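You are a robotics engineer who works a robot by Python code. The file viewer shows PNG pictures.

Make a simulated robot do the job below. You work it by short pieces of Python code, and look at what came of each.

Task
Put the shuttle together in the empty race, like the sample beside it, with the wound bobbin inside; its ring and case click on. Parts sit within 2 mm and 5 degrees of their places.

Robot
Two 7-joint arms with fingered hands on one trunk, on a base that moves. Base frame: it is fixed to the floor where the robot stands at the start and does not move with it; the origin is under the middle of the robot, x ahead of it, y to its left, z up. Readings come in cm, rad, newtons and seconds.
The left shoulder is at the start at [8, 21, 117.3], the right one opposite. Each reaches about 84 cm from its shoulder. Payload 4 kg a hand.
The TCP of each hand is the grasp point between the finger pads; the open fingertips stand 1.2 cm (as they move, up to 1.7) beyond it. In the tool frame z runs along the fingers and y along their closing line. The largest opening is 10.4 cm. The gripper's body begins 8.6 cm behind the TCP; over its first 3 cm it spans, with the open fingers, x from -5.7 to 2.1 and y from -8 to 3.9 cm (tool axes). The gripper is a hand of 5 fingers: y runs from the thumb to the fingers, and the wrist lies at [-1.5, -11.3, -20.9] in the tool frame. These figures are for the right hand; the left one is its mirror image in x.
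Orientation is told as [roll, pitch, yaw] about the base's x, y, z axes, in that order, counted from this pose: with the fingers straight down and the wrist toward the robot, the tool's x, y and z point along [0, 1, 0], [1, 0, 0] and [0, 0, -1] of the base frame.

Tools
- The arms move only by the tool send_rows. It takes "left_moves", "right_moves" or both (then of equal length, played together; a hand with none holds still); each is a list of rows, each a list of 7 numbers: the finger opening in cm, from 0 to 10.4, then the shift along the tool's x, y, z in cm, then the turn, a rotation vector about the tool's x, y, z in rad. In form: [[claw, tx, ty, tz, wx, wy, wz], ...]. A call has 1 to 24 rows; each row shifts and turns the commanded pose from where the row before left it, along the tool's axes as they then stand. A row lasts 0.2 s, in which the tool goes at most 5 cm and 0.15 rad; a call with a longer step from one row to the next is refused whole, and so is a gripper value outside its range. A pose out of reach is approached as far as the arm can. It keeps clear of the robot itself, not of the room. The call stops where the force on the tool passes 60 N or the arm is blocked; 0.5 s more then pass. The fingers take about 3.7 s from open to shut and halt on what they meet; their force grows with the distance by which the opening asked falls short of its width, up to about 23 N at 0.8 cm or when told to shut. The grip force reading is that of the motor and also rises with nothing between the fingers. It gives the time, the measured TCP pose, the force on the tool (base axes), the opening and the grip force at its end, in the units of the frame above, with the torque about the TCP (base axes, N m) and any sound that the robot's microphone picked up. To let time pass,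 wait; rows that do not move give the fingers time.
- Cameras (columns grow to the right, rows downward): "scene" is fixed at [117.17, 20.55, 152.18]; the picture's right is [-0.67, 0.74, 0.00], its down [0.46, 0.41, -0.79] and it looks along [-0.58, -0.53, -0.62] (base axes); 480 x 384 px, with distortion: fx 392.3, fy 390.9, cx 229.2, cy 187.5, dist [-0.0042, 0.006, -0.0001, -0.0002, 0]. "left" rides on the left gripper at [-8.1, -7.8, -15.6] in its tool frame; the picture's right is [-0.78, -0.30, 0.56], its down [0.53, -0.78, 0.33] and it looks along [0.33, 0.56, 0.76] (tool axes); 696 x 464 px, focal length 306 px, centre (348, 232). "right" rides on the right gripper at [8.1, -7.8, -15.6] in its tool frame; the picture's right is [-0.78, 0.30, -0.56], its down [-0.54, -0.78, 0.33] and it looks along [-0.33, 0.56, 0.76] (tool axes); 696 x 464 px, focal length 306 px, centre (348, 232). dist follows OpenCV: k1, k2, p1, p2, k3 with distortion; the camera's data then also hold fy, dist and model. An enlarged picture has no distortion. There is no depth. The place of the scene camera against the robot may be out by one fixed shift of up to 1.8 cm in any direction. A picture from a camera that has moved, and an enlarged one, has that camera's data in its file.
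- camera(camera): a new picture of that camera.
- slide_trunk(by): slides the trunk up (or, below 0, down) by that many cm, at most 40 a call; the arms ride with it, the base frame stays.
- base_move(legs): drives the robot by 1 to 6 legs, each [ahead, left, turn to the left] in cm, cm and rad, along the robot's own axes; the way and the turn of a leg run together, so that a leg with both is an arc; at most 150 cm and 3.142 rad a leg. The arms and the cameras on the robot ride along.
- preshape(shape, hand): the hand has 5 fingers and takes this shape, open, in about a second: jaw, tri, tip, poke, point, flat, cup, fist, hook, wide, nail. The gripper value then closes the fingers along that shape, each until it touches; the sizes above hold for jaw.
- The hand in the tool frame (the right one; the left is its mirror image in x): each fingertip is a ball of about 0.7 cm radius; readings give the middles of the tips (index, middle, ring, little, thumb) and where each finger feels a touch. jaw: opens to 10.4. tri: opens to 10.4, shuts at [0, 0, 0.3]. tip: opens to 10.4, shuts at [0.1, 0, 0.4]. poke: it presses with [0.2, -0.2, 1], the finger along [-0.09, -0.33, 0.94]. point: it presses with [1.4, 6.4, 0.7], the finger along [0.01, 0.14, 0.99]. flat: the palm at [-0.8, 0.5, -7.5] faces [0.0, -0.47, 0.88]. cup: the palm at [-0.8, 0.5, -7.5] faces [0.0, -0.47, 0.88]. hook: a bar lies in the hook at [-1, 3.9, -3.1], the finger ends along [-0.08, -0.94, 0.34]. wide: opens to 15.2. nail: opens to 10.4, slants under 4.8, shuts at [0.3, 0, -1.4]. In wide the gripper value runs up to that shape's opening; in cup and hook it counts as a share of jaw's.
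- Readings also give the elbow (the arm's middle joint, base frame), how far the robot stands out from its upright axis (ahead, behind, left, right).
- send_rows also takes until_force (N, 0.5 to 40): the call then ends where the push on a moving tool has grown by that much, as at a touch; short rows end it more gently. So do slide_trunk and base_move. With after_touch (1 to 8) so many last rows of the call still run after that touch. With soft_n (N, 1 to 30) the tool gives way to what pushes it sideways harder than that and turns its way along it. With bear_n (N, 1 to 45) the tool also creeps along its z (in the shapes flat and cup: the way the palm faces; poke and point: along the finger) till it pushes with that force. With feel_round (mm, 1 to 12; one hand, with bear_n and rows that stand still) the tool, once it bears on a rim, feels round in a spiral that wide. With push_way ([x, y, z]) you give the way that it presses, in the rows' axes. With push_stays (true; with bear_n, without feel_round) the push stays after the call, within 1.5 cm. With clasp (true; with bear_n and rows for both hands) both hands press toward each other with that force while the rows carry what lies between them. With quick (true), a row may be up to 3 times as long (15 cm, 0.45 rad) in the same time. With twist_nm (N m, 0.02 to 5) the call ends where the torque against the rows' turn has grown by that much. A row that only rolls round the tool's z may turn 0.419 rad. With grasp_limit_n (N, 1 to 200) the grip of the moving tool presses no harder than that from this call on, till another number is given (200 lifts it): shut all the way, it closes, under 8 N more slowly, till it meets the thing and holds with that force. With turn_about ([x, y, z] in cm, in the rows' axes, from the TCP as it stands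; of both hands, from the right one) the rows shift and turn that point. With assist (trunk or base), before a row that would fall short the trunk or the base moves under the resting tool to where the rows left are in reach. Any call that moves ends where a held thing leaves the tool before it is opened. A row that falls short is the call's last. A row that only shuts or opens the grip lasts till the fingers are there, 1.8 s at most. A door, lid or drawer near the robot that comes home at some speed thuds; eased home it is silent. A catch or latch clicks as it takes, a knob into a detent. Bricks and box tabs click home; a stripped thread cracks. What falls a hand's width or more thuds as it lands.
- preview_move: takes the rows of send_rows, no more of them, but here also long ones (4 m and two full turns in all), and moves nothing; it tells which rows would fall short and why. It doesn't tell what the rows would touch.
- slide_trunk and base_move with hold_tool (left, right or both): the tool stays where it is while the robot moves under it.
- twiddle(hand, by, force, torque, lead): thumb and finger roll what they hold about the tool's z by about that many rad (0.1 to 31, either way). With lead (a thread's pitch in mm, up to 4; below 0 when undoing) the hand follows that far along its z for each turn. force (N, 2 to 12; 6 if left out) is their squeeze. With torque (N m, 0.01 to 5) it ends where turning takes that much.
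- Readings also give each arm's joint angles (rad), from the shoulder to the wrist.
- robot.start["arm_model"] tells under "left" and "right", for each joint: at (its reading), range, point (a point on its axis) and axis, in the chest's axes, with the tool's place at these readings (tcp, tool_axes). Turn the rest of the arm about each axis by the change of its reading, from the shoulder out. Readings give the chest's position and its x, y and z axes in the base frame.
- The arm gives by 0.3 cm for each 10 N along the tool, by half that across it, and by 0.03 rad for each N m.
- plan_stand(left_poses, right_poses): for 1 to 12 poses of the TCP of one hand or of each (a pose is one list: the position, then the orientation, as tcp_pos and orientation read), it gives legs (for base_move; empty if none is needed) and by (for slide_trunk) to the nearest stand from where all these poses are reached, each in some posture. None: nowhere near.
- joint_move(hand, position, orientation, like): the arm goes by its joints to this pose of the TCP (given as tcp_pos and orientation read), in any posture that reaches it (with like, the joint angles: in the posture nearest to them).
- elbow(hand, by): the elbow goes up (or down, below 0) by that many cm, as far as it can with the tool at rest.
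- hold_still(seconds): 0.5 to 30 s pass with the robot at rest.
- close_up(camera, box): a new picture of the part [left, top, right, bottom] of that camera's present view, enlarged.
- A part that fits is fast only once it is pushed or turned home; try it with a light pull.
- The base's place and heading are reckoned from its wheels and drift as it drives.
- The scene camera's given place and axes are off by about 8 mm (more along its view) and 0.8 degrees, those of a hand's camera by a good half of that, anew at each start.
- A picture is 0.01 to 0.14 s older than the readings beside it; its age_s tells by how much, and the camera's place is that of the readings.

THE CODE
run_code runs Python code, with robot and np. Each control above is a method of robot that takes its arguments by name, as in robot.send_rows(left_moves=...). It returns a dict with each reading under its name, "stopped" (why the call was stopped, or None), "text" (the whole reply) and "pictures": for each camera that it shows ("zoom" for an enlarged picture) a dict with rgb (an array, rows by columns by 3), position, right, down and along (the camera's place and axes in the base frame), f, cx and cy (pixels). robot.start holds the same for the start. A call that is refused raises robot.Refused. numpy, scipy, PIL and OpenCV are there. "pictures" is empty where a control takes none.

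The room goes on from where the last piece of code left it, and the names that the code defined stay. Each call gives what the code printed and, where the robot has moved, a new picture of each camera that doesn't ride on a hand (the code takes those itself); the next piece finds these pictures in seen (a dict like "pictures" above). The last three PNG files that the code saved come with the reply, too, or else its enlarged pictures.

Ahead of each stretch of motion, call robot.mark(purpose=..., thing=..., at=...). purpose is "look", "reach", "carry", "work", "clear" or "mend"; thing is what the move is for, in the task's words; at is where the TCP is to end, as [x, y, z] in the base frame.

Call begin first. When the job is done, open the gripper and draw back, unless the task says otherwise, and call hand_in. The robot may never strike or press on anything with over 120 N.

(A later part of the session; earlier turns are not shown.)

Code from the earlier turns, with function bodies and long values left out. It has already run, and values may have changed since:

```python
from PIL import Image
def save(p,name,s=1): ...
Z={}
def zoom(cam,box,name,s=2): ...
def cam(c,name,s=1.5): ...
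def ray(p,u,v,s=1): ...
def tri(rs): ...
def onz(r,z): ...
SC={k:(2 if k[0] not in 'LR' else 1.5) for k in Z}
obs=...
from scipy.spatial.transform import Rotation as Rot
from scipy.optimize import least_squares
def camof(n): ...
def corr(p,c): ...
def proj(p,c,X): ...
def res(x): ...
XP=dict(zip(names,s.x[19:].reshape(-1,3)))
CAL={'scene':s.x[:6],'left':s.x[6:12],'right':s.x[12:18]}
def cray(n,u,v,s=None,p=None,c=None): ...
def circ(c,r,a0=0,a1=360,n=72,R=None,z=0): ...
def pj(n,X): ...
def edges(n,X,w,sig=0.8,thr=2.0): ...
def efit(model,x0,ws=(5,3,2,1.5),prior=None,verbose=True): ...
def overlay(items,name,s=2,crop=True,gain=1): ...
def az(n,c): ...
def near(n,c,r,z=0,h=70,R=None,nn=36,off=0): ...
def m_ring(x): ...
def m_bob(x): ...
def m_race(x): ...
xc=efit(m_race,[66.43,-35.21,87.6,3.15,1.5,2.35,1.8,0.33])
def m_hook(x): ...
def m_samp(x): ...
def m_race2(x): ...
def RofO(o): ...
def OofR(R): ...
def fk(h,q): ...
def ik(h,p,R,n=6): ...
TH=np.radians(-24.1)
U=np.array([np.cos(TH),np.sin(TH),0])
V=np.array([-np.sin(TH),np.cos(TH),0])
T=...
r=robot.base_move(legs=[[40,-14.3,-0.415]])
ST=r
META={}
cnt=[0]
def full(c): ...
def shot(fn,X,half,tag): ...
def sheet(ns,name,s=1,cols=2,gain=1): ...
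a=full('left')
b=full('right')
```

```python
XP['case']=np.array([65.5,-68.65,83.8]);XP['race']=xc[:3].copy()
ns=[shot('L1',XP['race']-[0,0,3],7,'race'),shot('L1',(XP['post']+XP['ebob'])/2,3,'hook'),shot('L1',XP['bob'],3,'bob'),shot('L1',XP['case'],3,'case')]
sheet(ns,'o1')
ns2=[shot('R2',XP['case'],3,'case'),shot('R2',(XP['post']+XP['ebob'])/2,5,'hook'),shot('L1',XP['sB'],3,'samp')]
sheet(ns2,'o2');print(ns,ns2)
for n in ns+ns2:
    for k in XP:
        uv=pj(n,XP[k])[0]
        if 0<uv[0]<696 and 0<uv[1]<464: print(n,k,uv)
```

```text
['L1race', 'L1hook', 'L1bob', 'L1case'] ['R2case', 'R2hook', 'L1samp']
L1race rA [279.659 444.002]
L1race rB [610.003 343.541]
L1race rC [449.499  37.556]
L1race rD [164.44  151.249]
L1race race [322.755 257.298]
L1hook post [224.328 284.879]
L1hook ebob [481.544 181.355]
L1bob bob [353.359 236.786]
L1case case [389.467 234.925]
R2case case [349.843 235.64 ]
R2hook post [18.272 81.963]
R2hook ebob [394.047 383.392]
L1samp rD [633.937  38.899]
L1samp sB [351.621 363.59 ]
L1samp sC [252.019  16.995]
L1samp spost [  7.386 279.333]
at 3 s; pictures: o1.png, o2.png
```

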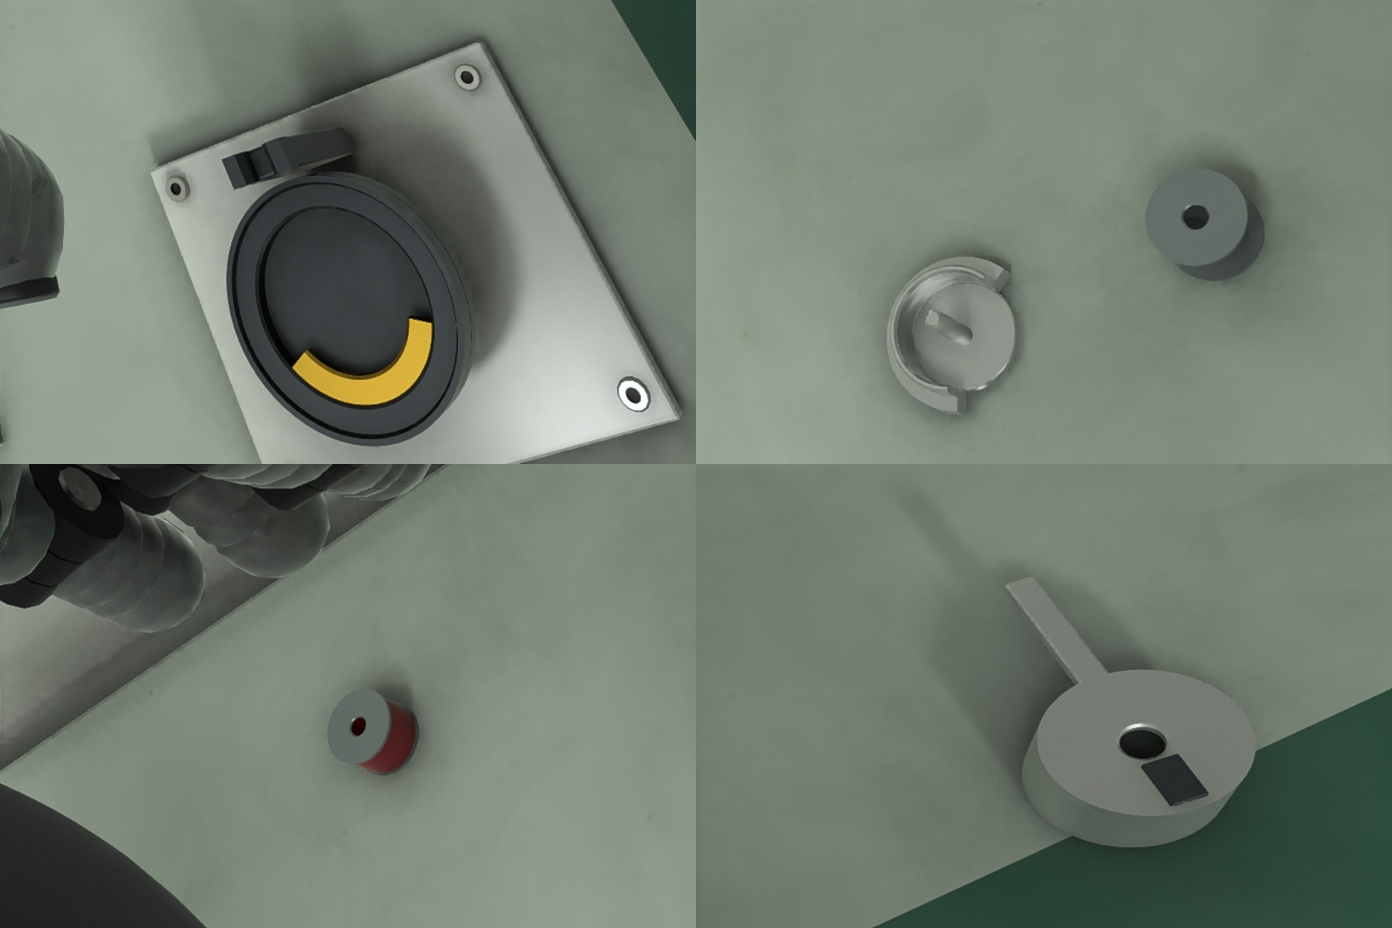

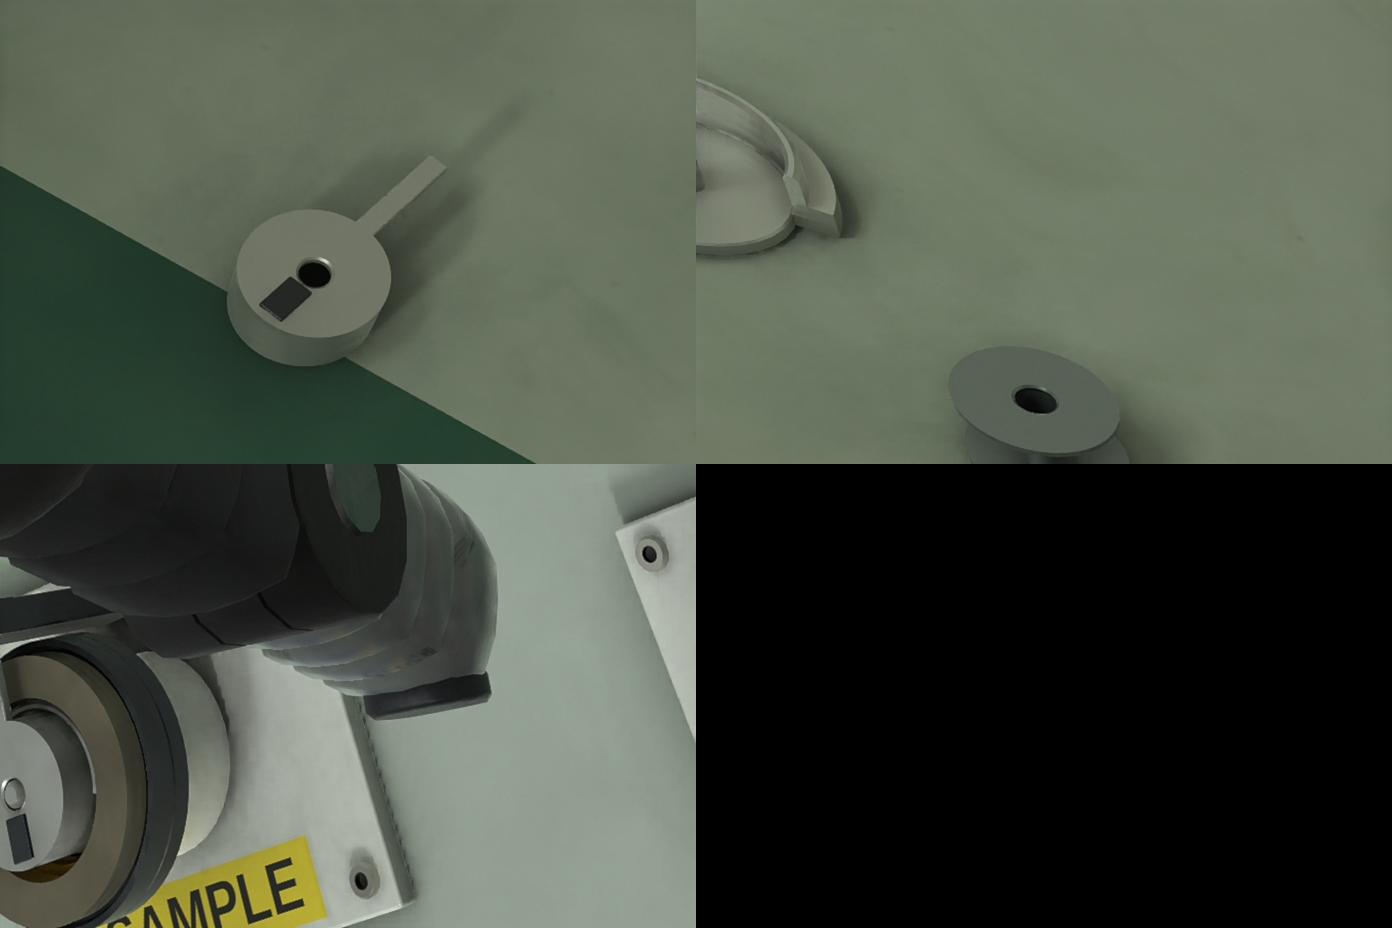

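```python
new=[('rB','L1race',633,395),('rC','L1race',467,77),('rD','L1race',175.5,189),('post','L1hook',931-696,318),('ebob','L1hook',1196-696,216),('bob','L1bob',358,726-464),('case','L1case',1143-696,741-464),
('case','R2case',314.5,272.5),('ebob','R2hook',1035.5-696,399),('sB','L1samp',360.5,881-464),('spost','L1samp',11,794-464)]
for k,n,u,v in new: obs[k].append((n,u,v))
def grp(n):
    if camof(n)=='scene': return 'scene'
    return META[n]['full'] if n in META else n[0]+'0'
EFF={}
def calof(n): return EFF.get(grp(n),CAL[camof(n)])
def pj(n,X): return proj(Z[n],calof(n),X)
def cray(n,u,v,s=None):
    p=Z[n];s=s or SC[n];o,R=corr(p,calof(n))
    d=R@np.array([(u/s-p['cx'])/p['f'],(v/s-p['cy'])/p.get('fy',p['f']),1]);return o,d/np.linalg.norm(d)
EXTRA=[]
def BA(show=True):
    global CAL
    names=[k for k in obs if len(obs[k])>1]
    gs=sorted({grp(n) for k in names for n,_,_ in obs[k]}-{'scene'}); rep={grp(n):n for k in names for n,_,_ in obs[k]}
    def unpack(x):
        cal={'scene':x[:6],'left':x[6:12],'right':x[12:18]};e0=x[19:22];nu=x[22:22+6*len(gs)].reshape(-1,6);X=x[22+6*len(gs):].reshape(-1,3)
        eff={'scene':cal['scene']}
        for g,d in zip(gs,nu):
            c=cal[camof(g)]+d
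            if g in('L0','R0'):
                p=Z[rep[g]];o,R=corr(p,c);o0,Rr=corr(p,np.zeros(6));Rz=Rot.from_euler('z',e0[2]).as_matrix()
                c=np.r_[Rr.T@(Rz@o+[e0[0],e0[1],0]-o0),Rot.from_matrix(Rr.T@Rz@R).as_rotvec()]
            eff[g]=c
        return cal,e0,nu,X,eff
    def res(x):
        cal,e0,nu,X,eff=unpack(x);r=[]
        cs={g:corr(Z[rep[g]],eff[g]) for g in eff}
        for k,Xk in zip(names,X):
            for n,u,v in obs[k]:
                o,R=cs[grp(n)];q=(Xk-o)@R;p=Z[n]
                sg=np.hypot(0.6,0.012*p['f']/q[2])
                r+=[(q[0]/q[2]*p['f']+p['cx']-u/SC[n])/sg,(q[1]/q[2]*p['f']+p['cy']-v/SC[n])/sg]
            if len(k)==2: r.append((Xk[2]-x[18])/0.01)
        D=dict(zip(names,X));r.append((D['bob'][2]-D['ebob'][2])/0.02)
        r+=list(cal['scene']/[2,2,2,.03,.03,.03])+list(e0/[1,1,.02])+list((nu/[.04,.04,.04,.0015,.0015,.0015]).ravel())
        for c in('left','right'): r+=list(cal[c]/[.3,.3,.4,.006,.006,.006])
        for f in EXTRA: r+=list(f(cal,D,eff))
        return np.array(r)
    s=least_squares(res,np.r_[CAL['scene'],CAL['left'],CAL['right'],XP['rA'][2],np.zeros(3+6*len(gs)),np.array([XP[k] for k in names]).ravel()],loss='soft_l1',f_scale=2,x_scale='jac')
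    cal,e0,nu,X,eff=unpack(s.x);CAL=cal;EFF.update(eff);XP.update(zip(names,X))
    sd=np.sqrt(np.diag(np.linalg.inv(s.jac.T@s.jac)))
    print('cost',s.cost,len(s.fun)-len(s.x),'max',abs(s.fun).max());print(s.x[:18].reshape(3,6),'\n',sd[:18].reshape(3,6),'\nzb',s.x[18],sd[18],'e0',e0)
    if show:
        for g,d in zip(gs,nu): print(g,d*[1,1,1,100,100,100])
        for k in names: print(k,XP[k])
BA()
```

```text
cost 16.321738449396516 56 max 1.8146818298264062
[[ 2.594  0.07   1.182  0.028  0.011 -0.004]
 [ 0.124 -0.017  0.57   0.004 -0.003 -0.007]
 [ 0.11  -0.065 -0.566  0.004  0.002  0.011]] 
 [[0.598 0.706 1.187 0.001 0.004 0.003]
 [0.259 0.228 0.354 0.003 0.002 0.004]
 [0.243 0.248 0.355 0.003 0.002 0.004]] 
zb 83.44032049123386 0.7430334985385684 e0 [-0.631  0.266 -0.002]
L0 [-0.003 -0.013 -0.026  0.043  0.019 -0.075]
L1 [ 0.005  0.013  0.032 -0.019 -0.035  0.037]
R0 [-0.008 -0.01  -0.006  0.057 -0.035  0.085]
R2 [ 0.01   0.009  0.001 -0.033  0.048 -0.032]
rA [ 63.735 -28.379  83.439]
rB [ 59.479 -37.852  83.44 ]
rC [ 67.12  -41.307  83.442]
rD [ 71.384 -31.826  83.442]
sA [ 75.994 -10.925  83.436]
sB [ 71.714 -20.373  83.441]
sC [ 79.377 -23.823  83.442]
sD [ 83.636 -14.313  83.441]
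post [ 84.937 -44.291  84.959]
spost [ 77.672 -17.381  89.878]
ebob [ 81.085 -50.947  84.207]
bob [101.26  -35.397  84.208]
ring [70.218 -1.29  83.17 ]
case [ 64.356 -67.947  84.555]
at 3 s; pictures: none, as the robot has not moved
```

```python
def brief(r,hs=('left','right')):
    print('t',r['time'],'stopped',r['stopped'])
    for h in hs:
        print(h,r[h+'_tcp_pos'],r[h+'_orientation'],'F',r[h+'_wrist_force'],'gap',r[h+'_finger_gap'],'grip',r[h+'_grasp_force'],'\n  q',r[h+'_joint angles'],'elbow',r[h+'_elbow'],'\n  tips',np.array(r[h+'_fingertips']).tolist())
    std=('time','left_tcp','right_tcp','trunk tr','robot x','stands','chest')+tuple(h+s for h in('left','right') for s in('_orien','_wrist_force:','_wrist_torque','_finger_gap','_grasp_force','_shape','_fingertips','_joint','_elbow'))
    for l in r['text'].split('\n'):
        if not l.startswith(std): print('  >',l)
robot.mark(purpose='reach',thing='shuttle hook',at=[84.9,-44.3,92])
ST=robot.slide_trunk(by=9,hold_tool='both');brief(ST)
ST=robot.preshape(shape='tip',hand='right');brief(ST,['right'])
```

```text
t 5.3 stopped None
left [71.48, -44.06, 117.49] [0.0, 0.001, -0.412] F [-0.1, -0.4, 0.1] gap 10.38 grip 0.1 
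  q [-1.271, 1.178, 0.56, 1.721, -1.103, -1.906, 0.021] elbow [46.31, -32.44, 113.1] 
  tips [[-0.55, 5.78, 0.2], [1.07, 5.91, 0.43], [2.83, 5.95, -0.01], [4.34, 5.64, -1.91], [-0.04, -5.92, 0.15]]
right [50.78, -75.34, 112.22] [0.002, 0.001, -0.41] F [0.3, 0.5, -0.4] gap 10.35 grip 0.1 
  q [1.52, 0.979, -0.667, 2.004, 1.169, -1.897, -0.023] elbow [24.23, -66.64, 108.09] 
  tips [[0.63, 5.79, 0.26], [-1.1, 5.93, 0.42], [-2.76, 5.9, 0.03], [-4.25, 5.73, -1.87], [-0.01, -5.77, 0.13]]
t 6.2 stopped None
right [50.77, -75.32, 112.25] [0.002, 0.003, -0.411] F [-0.2, 0.2, -0.2] gap 9.76 grip 0.1 
  q [1.52, 0.979, -0.665, 2.004, 1.169, -1.899, -0.023] elbow [24.23, -66.64, 108.09] 
  tips [[-0.03, 5.78, 0.2], [-0.92, -0.35, -4.21], [-2.5, -0.72, -5.19], [-3.57, -0.89, -5.7], [-0.01, -5.77, 0.13]]
at 7 s; pictures: scene
```

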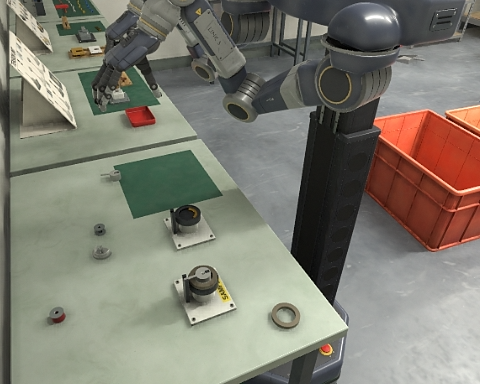

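```python
def pose(h,st=None):
    st=st or ST;return np.array(st[h+'_tcp_pos'],float),RofO(st[h+'_orientation'])
def path(p0,Ra,p1,Rb,n,via=None,ease=True):
    s=np.linspace(0,1,n+1)
    if ease: s=0.35*s+0.65*(0.5-0.5*np.cos(np.pi*s))
    rv=Rot.from_matrix(Ra.T@Rb).as_rotvec();out=[]
    cp=[np.array(p0,float)]+[np.array(v,float) for v in (via or [])]+[np.array(p1,float)]
    for t in s[1:]:
        q=cp
        while len(q)>1: q=[a*(1-t)+b*t for a,b in zip(q,q[1:])]
        out.append((q[0],Ra@Rot.from_rotvec(rv*t).as_matrix()))
    return out
def torows(p,R,ps,g):
    rows=[];gs=np.broadcast_to(g,(len(ps),))
    for (p1,R1),gi in zip(ps,gs):
        rows.append([float(gi),*map(float,R.T@(p1-p)),*map(float,Rot.from_matrix(R.T@R1).as_rotvec())]);p,R=p1,R1
    return rows
def rows_to(h,p1,R1,g,n,via=None,ease=True):
    p,R=pose(h);R1=R if R1 is None else R1
    return torows(p,R,path(p,R,p1,R1,n,via,ease),g)
def Y(deg): return RofO([0,0,np.radians(deg)])
rr=rows_to('right',[84.9,-44.3,90],Y(22),1.6,18,via=[[78,-52,104]])
rl=rows_to('left',[70.2,-1.3,98],Y(-60),7.8,18,via=[[72,-3,116]])
pv=robot.preview_move(left_moves=rl,right_moves=rr);print(pv['text'])
```

```text
every row is in reach
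left fingertips at the last pose, as now bent (base frame): [[72.4, -6.6, 97.8], [74.0, -5.8, 97.7], [75.5, -5.0, 98.1], [76.6, -4.0, 100.0], [67.1, 3.9, 97.9]]
right fingertips at the last pose, as now bent (base frame): [[90.1, -42.0, 89.8], [84.7, -45.1, 94.7], [85.0, -46.7, 95.5], [85.3, -47.8, 96.2], [79.2, -46.4, 89.8]]
at 9 s; pictures: scene
```

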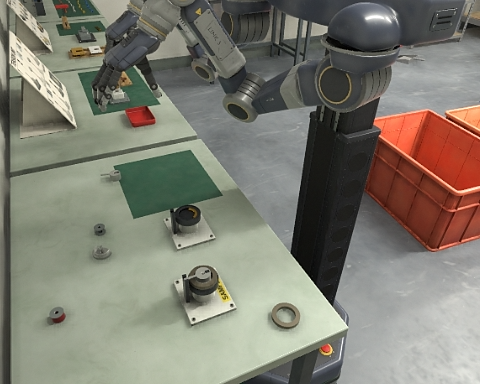

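```python
robot.mark(purpose='reach',thing='shuttle hook',at=[84.9,-44.3,90])
ST=robot.send_rows(left_moves=rl,right_moves=rr);brief(ST)
a=full('left');b=full('right');c=full('scene');sheet([a,b],'o1');print(a,b,c)
```

```text
t 14.2 stopped None
left [70.03, -1.31, 97.9] [-0.005, -0.001, -1.04] F [0.0, 0.6, -0.3] gap 7.53 grip 0.0 
  q [0.113, 1.559, 1.927, 2.243, -1.257, -1.944, -3.014] elbow [78.73, -16.26, 126.46] 
  tips [[-0.59, 4.61, 0.4], [1.14, 4.64, 0.39], [2.71, 4.74, -0.02], [4.2, 4.75, -1.33], [0.05, -4.65, 0.22]]
right [84.6, -43.99, 90.06] [-0.001, -0.001, 0.382] F [-0.6, -0.3, -0.1] gap 1.47 grip 0.0 
  q [0.419, 0.871, -1.258, 1.384, 0.812, -1.035, 0.014] elbow [47.49, -62.05, 106.31] 
  tips [[0.07, 1.41, 0.33], [-0.83, -0.39, -4.73], [-2.54, -0.74, -5.54], [-3.63, -0.79, -6.19], [-0.01, -1.67, 0.28]]
  > left joints allow a turn about the tool's z of: [0.0, -0.698]
  > right joints allow a turn about the tool's z of: [2.618, -1.571]
L3 R4 s5
at 14 s; pictures: scene, o1.png
```

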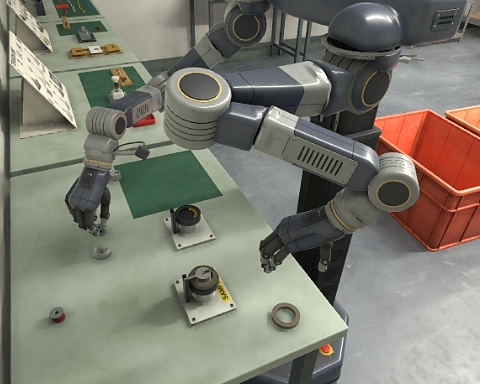

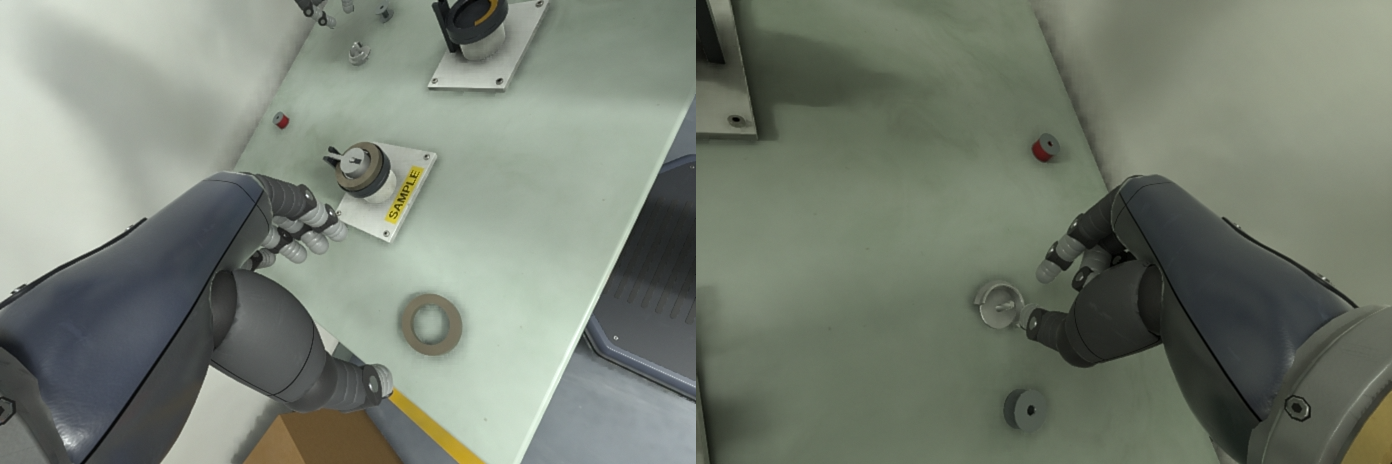

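```python
pr,Rr=pose('right')
ns=[shot('R4',(XP['post']+pr)/2,3.5,'hook'),shot('R4',XP['ebob'],2,'ebob'),shot('R4',XP['bob'],2,'bob'),shot('R4',XP['sC'],1,'sC')]
sheet(ns,'o1',gain=1.3)
ns2=[shot('L3',XP['race']-[0,0,4],6,'race'),shot('L3',XP['spost']-[0,0,5],8,'samp'),shot('L3',XP['post']+[0,0,2],4,'hook'),shot('L3',XP['bob'],2,'bob'),shot('L3',XP['ring'],4,'ring'),shot('s5',XP['post']+[0,0,3],4,'hook')]
sheet(ns2[:4],'o2');sheet(ns2[4:],'o3');print(ns,ns2)
def preds(ns):
    for n in ns:
        if not n: continue
        for k in XP:
            uv=pj(n,XP[k])[0]
            if 0<uv[0]<696 and 0<uv[1]<464: print(n,k,uv.round(1))
preds(ns+ns2)
```

```text
['R4hook', 'R4ebob', 'R4bob', 'R4sC'] ['L3race', 'L3samp', 'L3hook', 'L3bob', 'L3ring', 's5hook']
R4hook post [284.3 261.2]
R4ebob ebob [349.1 234.9]
R4bob bob [348.8 235.3]
R4sC sC [222.7 236.2]
L3race rA [469.3 366.4]
L3race rC [329.2  48. ]
L3race rD [160.3 366.5]
L3race race [312.2  62.5]
L3samp sA [394.4 417.9]
L3samp sB [538.6 143.9]
L3samp sC [350.5 108.8]
L3samp sD [222.9 347.6]
L3samp spost [273.5 155.6]
L3samp bob [6.3 9.3]
L3hook post [391.5 241.8]
L3hook ebob [553.8  29.3]
L3bob bob [349.6 235.6]
L3ring ring [350.8 236.3]
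s5hook rC [629.4  96.9]
s5hook sC [688.5 449.5]
s5hook post [256.6 245.7]
s5hook ebob [248.5 141. ]
at 14 s; pictures: o1.png, o2.png, o3.png
```

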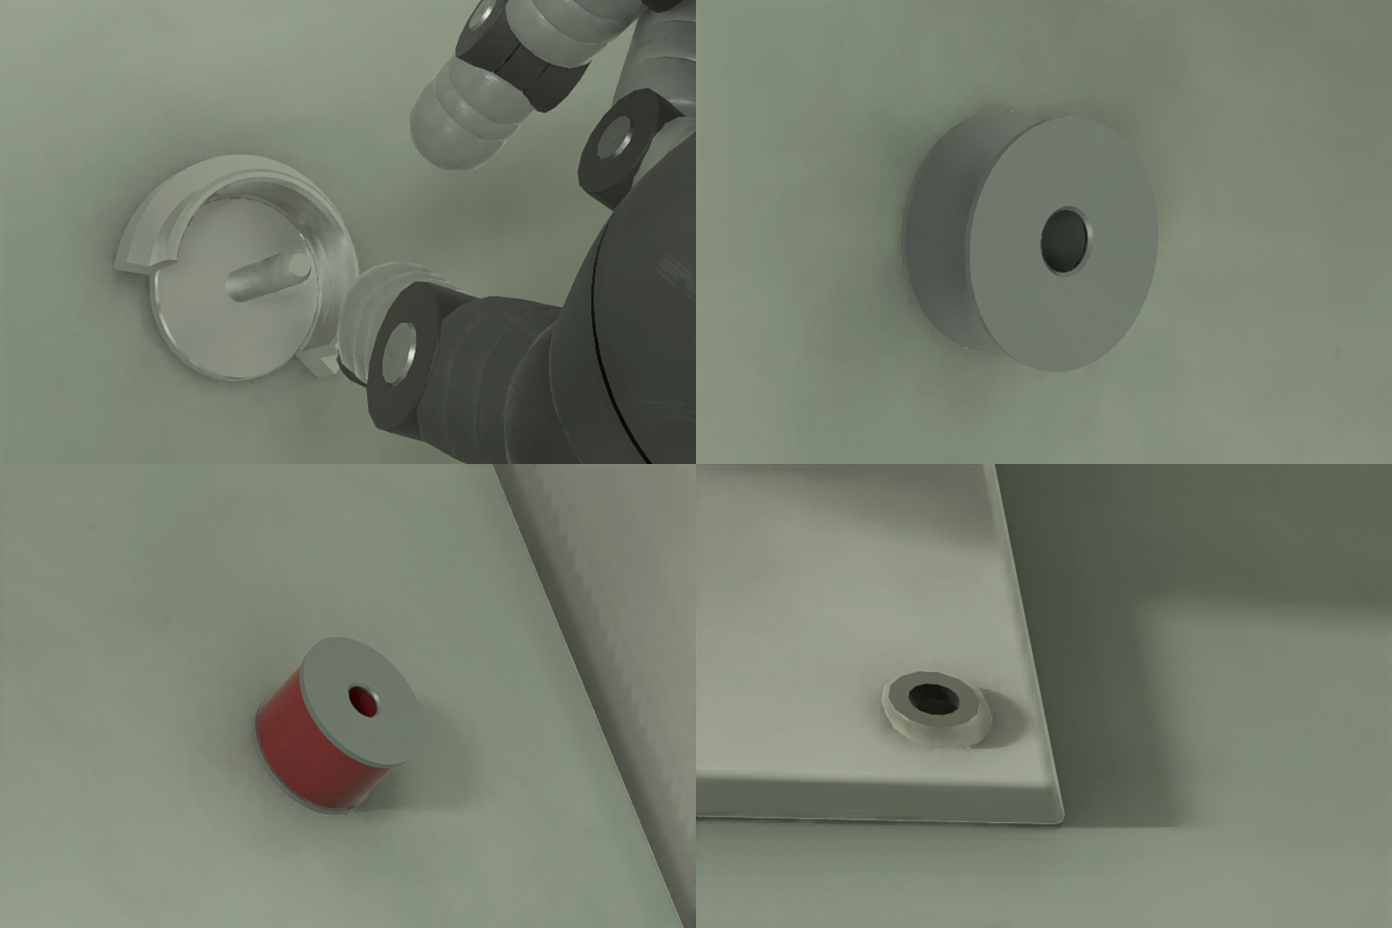

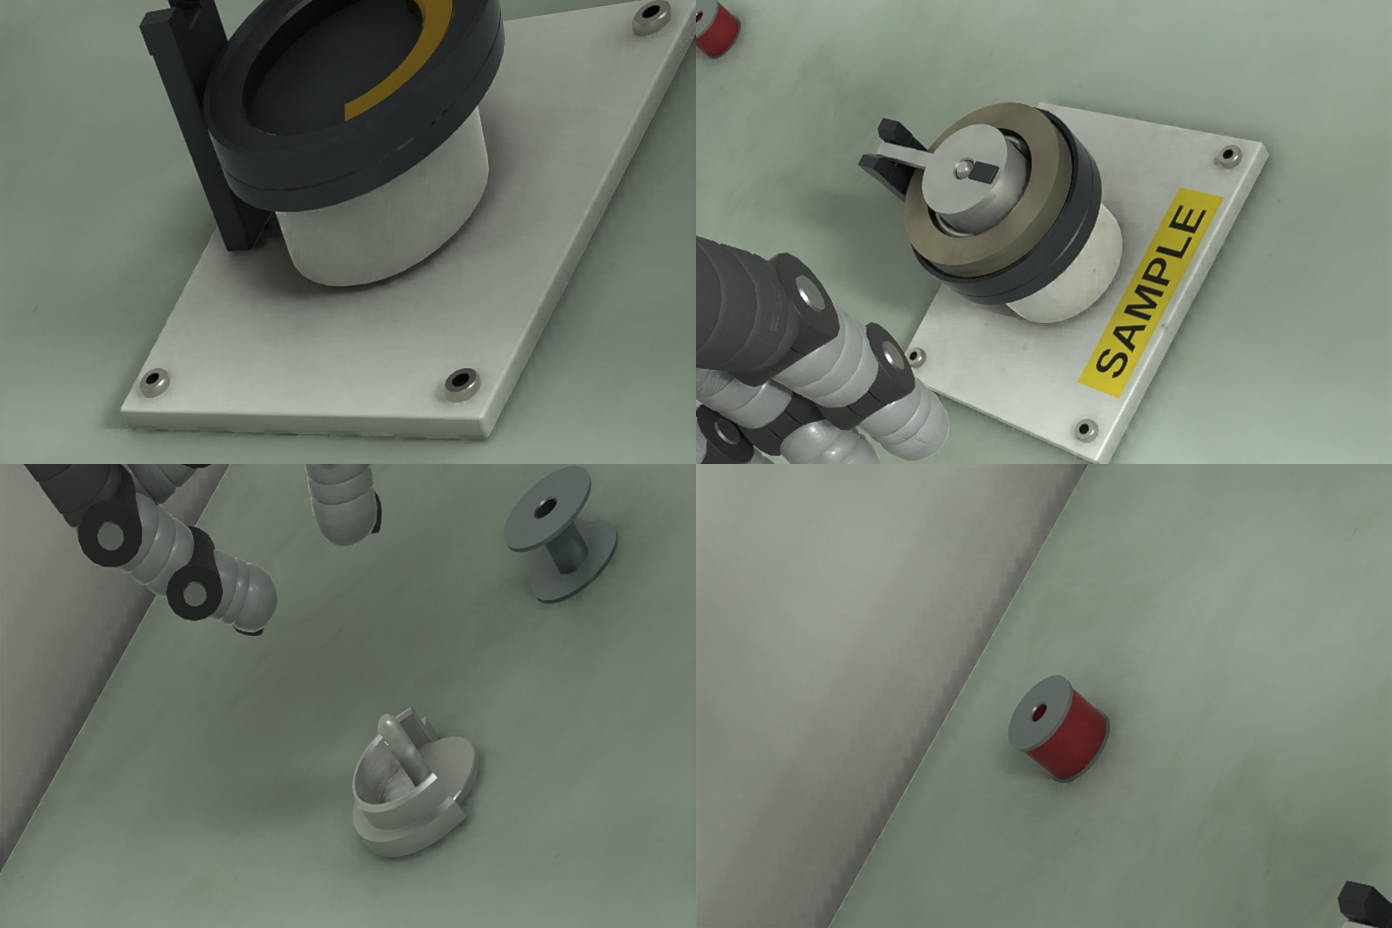

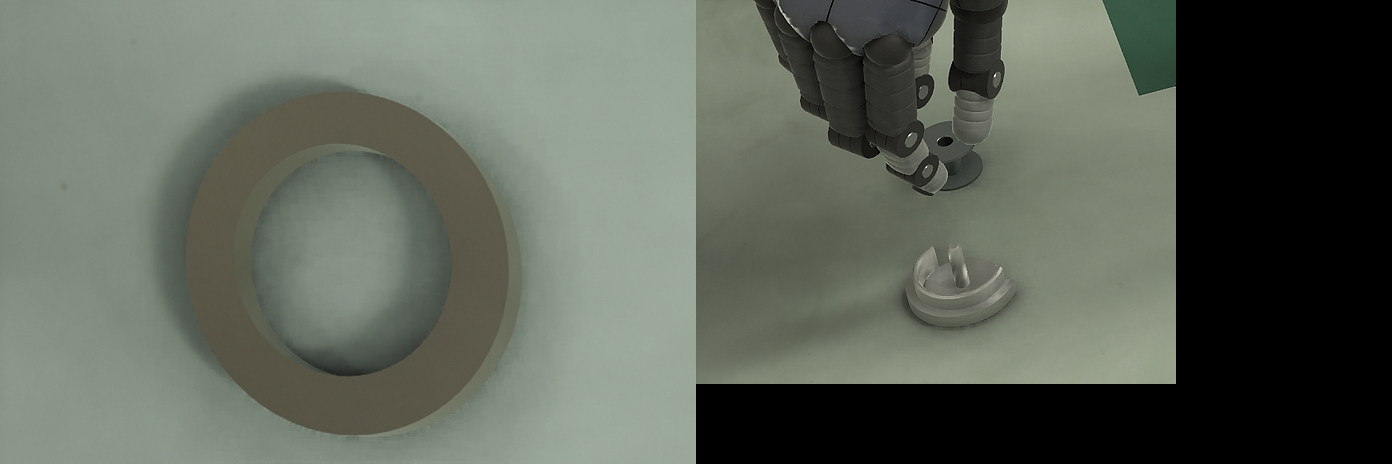

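```python
new=[('post','R4hook',299.5,265),('ebob','R4ebob',1066-696,241),('bob','R4bob',364,700-464),('sC','R4sC',933.5-696,699-464),
('rA','L3race',461.5,380),('rD','L3race',152.5,378.5),('rB','L3race',651.5,12),('sA','L3samp',1085-696,429),('sB','L3samp',1227.5-696,154),('sD','L3samp',914-696,356),('spost','L3samp',963-696,167),
('post','L3hook',385.5-0,719.5-464),('ebob','L3hook',545.5,506.5-464),('bob','L3bob',1039-696,711.5-464),('ring','L3ring',342,259)]
for k,n,u,v in new: obs[k].append((n,u,v))
BA(False)
def sil(n,c,r,a0,a1,nn=30):
    o,R=corr(Z[n],calof(n));d=np.array(c)-o;d/=np.linalg.norm(d)
    e1=R[:,0]-d*(R[:,0]@d);e1/=np.linalg.norm(e1);e2=np.cross(d,e1);a=np.radians(np.linspace(a0,a1,nn))
    return (n,np.array(c)+r*(np.cos(a)[:,None]*e1+np.sin(a)[:,None]*e2))
tips=pr+np.array(ST['right_fingertips'])@Rr.T;print(tips[[0,4]])
ti=tri([cray('R4hook',458,121),cray('L3hook',246,597),cray('s5hook',235,177)]);tt=tri([cray('L3hook',345,511),cray('s5hook',276,126),cray('R4hook',392,322)]);print(ti,tt)
def m_t(x): return [sil('R4hook',x[:3],x[3],60,210),sil('L3hook',x[:3],x[3],-70,50),sil('s5hook',x[:3],x[3],-40,60),sil('L3hook',x[4:7],x[7],40,170),sil('s5hook',x[4:7],x[7],20,160),sil('R4hook',x[4:7],x[7],160,270)]
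xt=efit(m_t,[*ti[0],0.7,*tt[0],0.78]);overlay(m_t(xt),'o1')
```

```text
cost 28.62360783971093 86 max 2.1758639780394073
[[ 2.223  0.267  0.849  0.028  0.013 -0.004]
 [ 0.027 -0.258  0.87   0.004 -0.003 -0.006]
 [ 0.07  -0.259 -0.192  0.006  0.002  0.012]] 
 [[0.188 0.254 0.24  0.001 0.002 0.002]
 [0.165 0.121 0.231 0.001 0.002 0.002]
 [0.171 0.129 0.23  0.002 0.002 0.002]] 
zb 83.3332750282681 0.2808374936778134 e0 [-0.674  0.196 -0.002]
[[ 85.883 -43.4    89.731]
 [ 83.054 -44.622  89.778]]
(array([ 88.042, -41.208,  86.588]), [2.94, 6.71, 4.4]) (array([ 84.977, -42.827,  86.467]), [6.48, 4.29, 2.7])
fit [ -95.902 -464.157 -350.066    3.631   84.954  -42.971   86.331    0.836] med 0.28 n 54
at 14 s; pictures: o1.png
```

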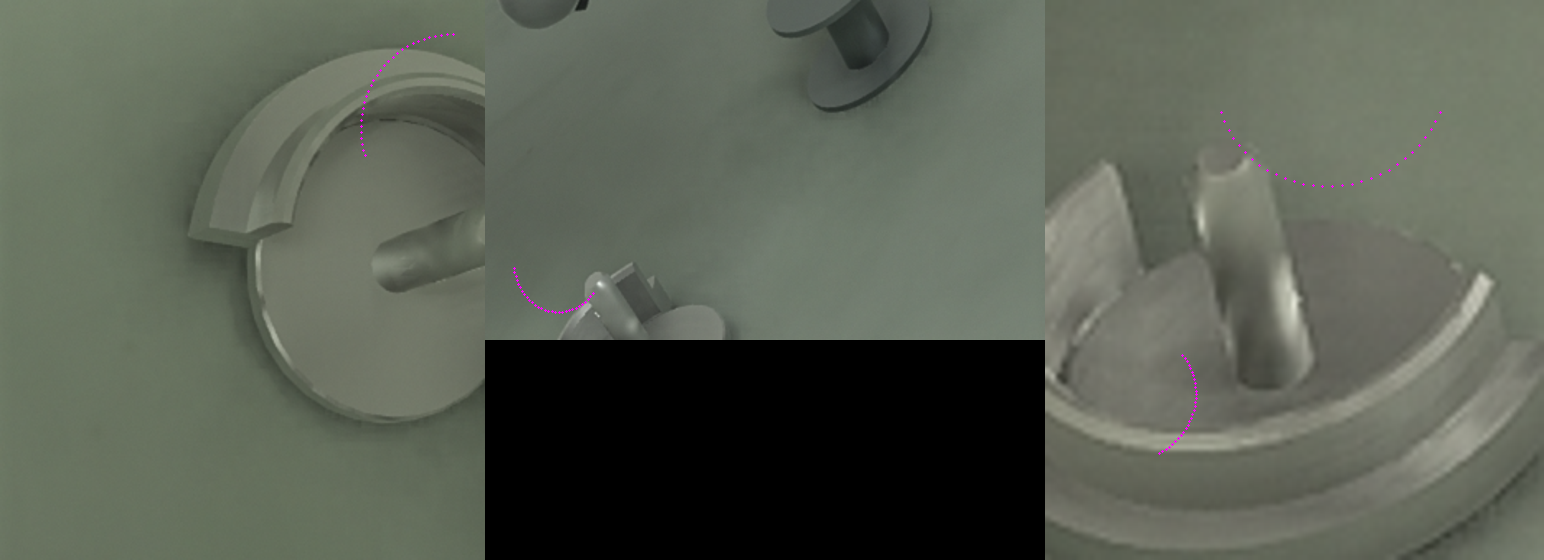

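```python
ti=tri([cray('R4hook',458,121),cray('L3hook',246,597-464),cray('s5hook',235,177)]);tt=tri([cray('L3hook',345,511-464),cray('s5hook',276,126),cray('R4hook',392,322)]);print(ti,tt)
xt=efit(m_t,[*ti[0],0.7,*tt[0],0.78]);overlay(m_t(xt),'o1')
print(Rr.T@(xt[:3]-pr),Rr.T@(xt[4:7]-pr),XP['post'])
```

```text
(array([ 86.041, -43.298,  89.972]), [0.07, 0.07, 0.08]) (array([ 83.208, -44.486,  90.015]), [0.03, 0.03, 0.02])
fit [ 86.042 -43.335  89.966   0.715  83.236 -44.53   90.02    0.754] med 0.25 n 169
[0.071 1.582 0.096] [ 0.007 -1.467  0.039] [ 85.36  -44.33   84.836]
at 14 s; pictures: o1.png
```

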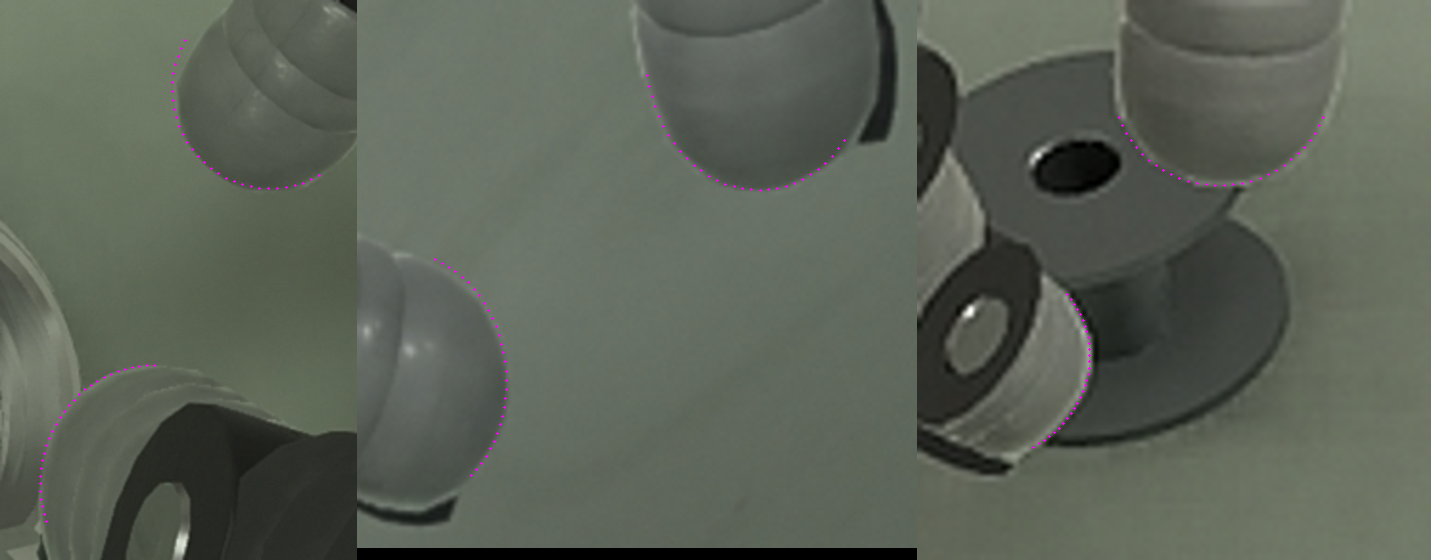

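```python
def addpt(k,X,ns):
    XP[k]=np.array(X);obs[k]=[(n,*(pj(n,X)[0]*SC[n])) for n in ns]
addpt('ti1',xt[:3],['R4hook','L3hook','s5hook']);addpt('tt1',xt[4:7],['R4hook','L3hook','s5hook'])
t1=tips.copy()
EXTRA.append(lambda cal,D,eff: np.r_[(D['ti1']-t1[0])/0.07,(D['tt1']-t1[4])/0.07])
BA()
print('nail',tri([cray('L3hook',255,635-464),cray('s5hook',235,195)]),tri([cray('L3hook',195,594-464),cray('s5hook',231,173),cray('R4hook',481,12)]))
def m_hook(x):
    c=x[:3];rr,hr,rw,hw,ri,rf,hf=x[3:10];o=[]
    o+=[('hook',circ(c,rr,0,120,30)),('hook',circ(c,rr,0,120,30,z=hr)),('hook',circ(c,rw,0,120,30,z=hr)),('hook',circ(c,rf,190,260,20,z=hf))]
    o+=[('Lhook',circ(c,rr,70,125,20)),('Lhook',circ(c,rr,45,125,25,z=hr)),('Lhook',circ(c,rw,-80,125,50,z=hw)),('Lhook',circ(c,ri,-80,125,50,z=hw)),('Lhook',circ(c,rf,215,265,20,z=hf)),('Lhook',circ(c,rf,140,210,20))]
    o+=[('R4hook',circ(c,rr,30,125,40,z=hr)),('R4hook',circ(c,rr,90,125,15)),('R4hook',circ(c,rw,-20,125,50,z=hw)),('R4hook',circ(c,ri,-20,125,50,z=hw)),('R4hook',circ(c,rf,140,230,25))]
    o+=[('L3hook',circ(c,rr,50,125,25)),('L3hook',circ(c,rr,50,125,25,z=hr)),('L1hook',circ(c,rr,-60,100,40,z=hr))]
    return o
xh=efit(m_hook,[*(XP['post']-[0,0,2.52]),2.25,0.6,1.79,1.4,1.63,1.63,0.2],ws=(3,2,1.5))
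it=m_hook(xh);overlay([i for i in it if i[0]=='R4hook']+[('R4hook',circ(xh[:3],.28,z=2.35,n=20))],'o1',gain=1.3)
for u,v,z in [(114,268,0),(126,262,xh[4]),(177,261,xh[6]),(324,378,0),(336,373,xh[4])]:
    d=onz(cray('R4hook',u,v),xh[2]+z)-xh[:3];print(np.hypot(*d[:2]),np.degrees(np.arctan2(d[1],d[0])))
for u,v,z in [(1003-696,270,xh[4]),(957-696,413,xh[4]),(965-696,414,0),(1010-696,274,0)]:
    d=onz(cray('L1hook',u,v),xh[2]+z)-xh[:3];print(np.hypot(*d[:2]),np.degrees(np.arctan2(d[1],d[0])))
```

```text
cost 30.673831828377384 98 max 2.4429040057335283
[[ 2.188  0.42   1.041  0.028  0.014 -0.003]
 [ 0.199 -0.174  0.977  0.005 -0.003 -0.005]
 [-0.072 -0.084 -0.092  0.004  0.002  0.013]] 
 [[0.173 0.129 0.166 0.001 0.002 0.001]
 [0.079 0.069 0.093 0.001 0.001 0.002]
 [0.072 0.067 0.074 0.002 0.001 0.002]] 
zb 83.10886203358359 0.05773627360089415 e0 [-0.689  0.278 -0.002]
L0 [-0.016 -0.008 -0.045  0.065  0.013 -0.114]
L1 [ 0.006  0.04   0.013 -0.118 -0.031  0.059]
L3 [ 0.013 -0.034  0.036  0.077  0.002  0.021]
R0 [ 0.024 -0.027 -0.032  0.079  0.06   0.125]
R2 [ 0.009  0.009 -0.01  -0.003 -0.021 -0.012]
R4 [-0.036  0.015  0.044 -0.048 -0.025 -0.048]
rA [ 64.018 -28.404  83.107]
rB [ 59.742 -37.876  83.107]
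rC [ 67.387 -41.349  83.109]
rD [ 71.681 -31.871  83.112]
sA [ 76.332 -10.949  83.104]
sB [ 72.04  -20.403  83.11 ]
sC [ 79.687 -23.863  83.113]
sD [ 83.979 -14.372  83.11 ]
post [ 85.221 -44.382  84.61 ]
spost [ 78.006 -17.42   89.551]
ebob [ 81.36  -51.025  83.871]
bob [101.596 -35.506  83.876]
ring [70.554 -1.268 82.83 ]
case [ 64.579 -67.989  84.25 ]
ti1 [ 85.91  -43.393  89.736]
tt1 [ 83.102 -44.587  89.79 ]
nail (array([ 86.179, -43.06 ,  89.036]), [0.02, 0.02]) (array([ 86.453, -42.31 ,  90.972]), [0.03, 0.03, 0.01])
fit [ 85.248 -44.37   82.121   2.257   0.575   1.775   1.337   1.586   1.619   0.198] med 0.27 n 511
2.263241472779222 129.85188373773548
2.2779100237139516 129.72025371171347
1.684797959511296 130.48342124291665
2.3935278227291525 -85.6460142223798
2.3193706243360874 -86.32787300209132
2.2458154006969573 -87.64365547368466
2.3422704018465947 129.69775882811288
2.267333424278679 129.8107500330375
2.2571869126657362 -87.08334731500082
at 14 s; pictures: o1.png
```

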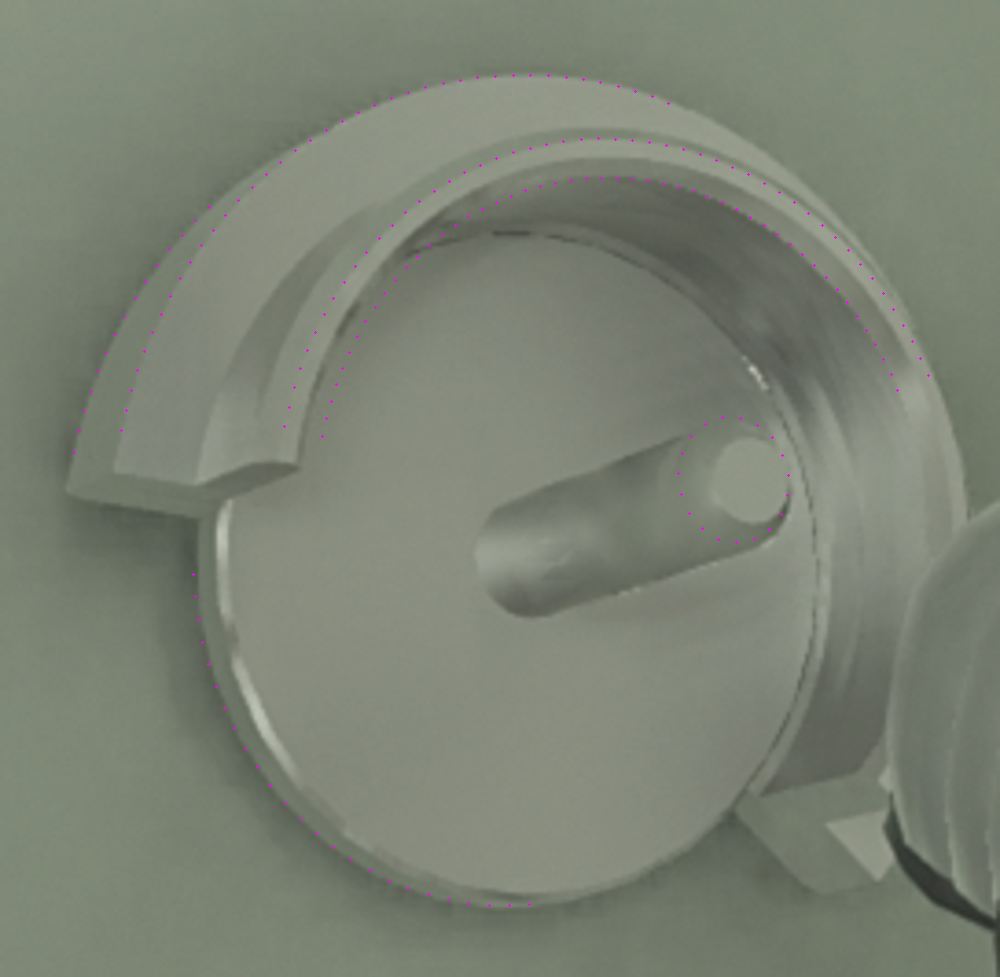

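```python
Rg=Y(21.5);post=np.array([85.235,-44.375,0])
pg=post-Rg@[0.03,-0.08,0];pg[2]=84.58
robot.mark(purpose='reach',thing='shuttle hook',at=pg.tolist())
ST=robot.send_rows(right_moves=rows_to('right',pg,Rg,1.25,8,via=[pg+[0,0,4],pg+[0,0,2]]),until_force=4);brief(ST,['right']);print(pg)
def look3(X,half,tag,cams=('right','left','scene'),name='o1',gain=1.2):
    ns=[shot(full(c),X,half,tag) for c in cams];sheet(ns,name,gain=gain);print(ns);return ns
ns=look3(XP['post']-[0,0,.8],2.8,'hook')
```

```text
t 17.0 stopped None
right [85.5, -44.4, 84.46] [-0.001, -0.001, 0.382] F [-0.9, -0.6, 0.2] gap 1.15 grip 0.0 
  q [0.389, 0.813, -1.285, 1.229, 0.81, -0.887, -0.066] elbow [47.27, -61.03, 105.13] 
  tips [[0.01, 1.35, 0.35], [-0.98, -0.28, -4.73], [-2.54, -0.74, -5.54], [-3.62, -0.85, -6.18], [0.02, -1.45, 0.26]]
  > right joints allow a turn about the tool's z of: [2.269, -1.222]
[ 85.32  -44.374  84.58 ]
['R6hook', 'L7hook', 's8hook']
at 17 s; pictures: scene, o1.png
```

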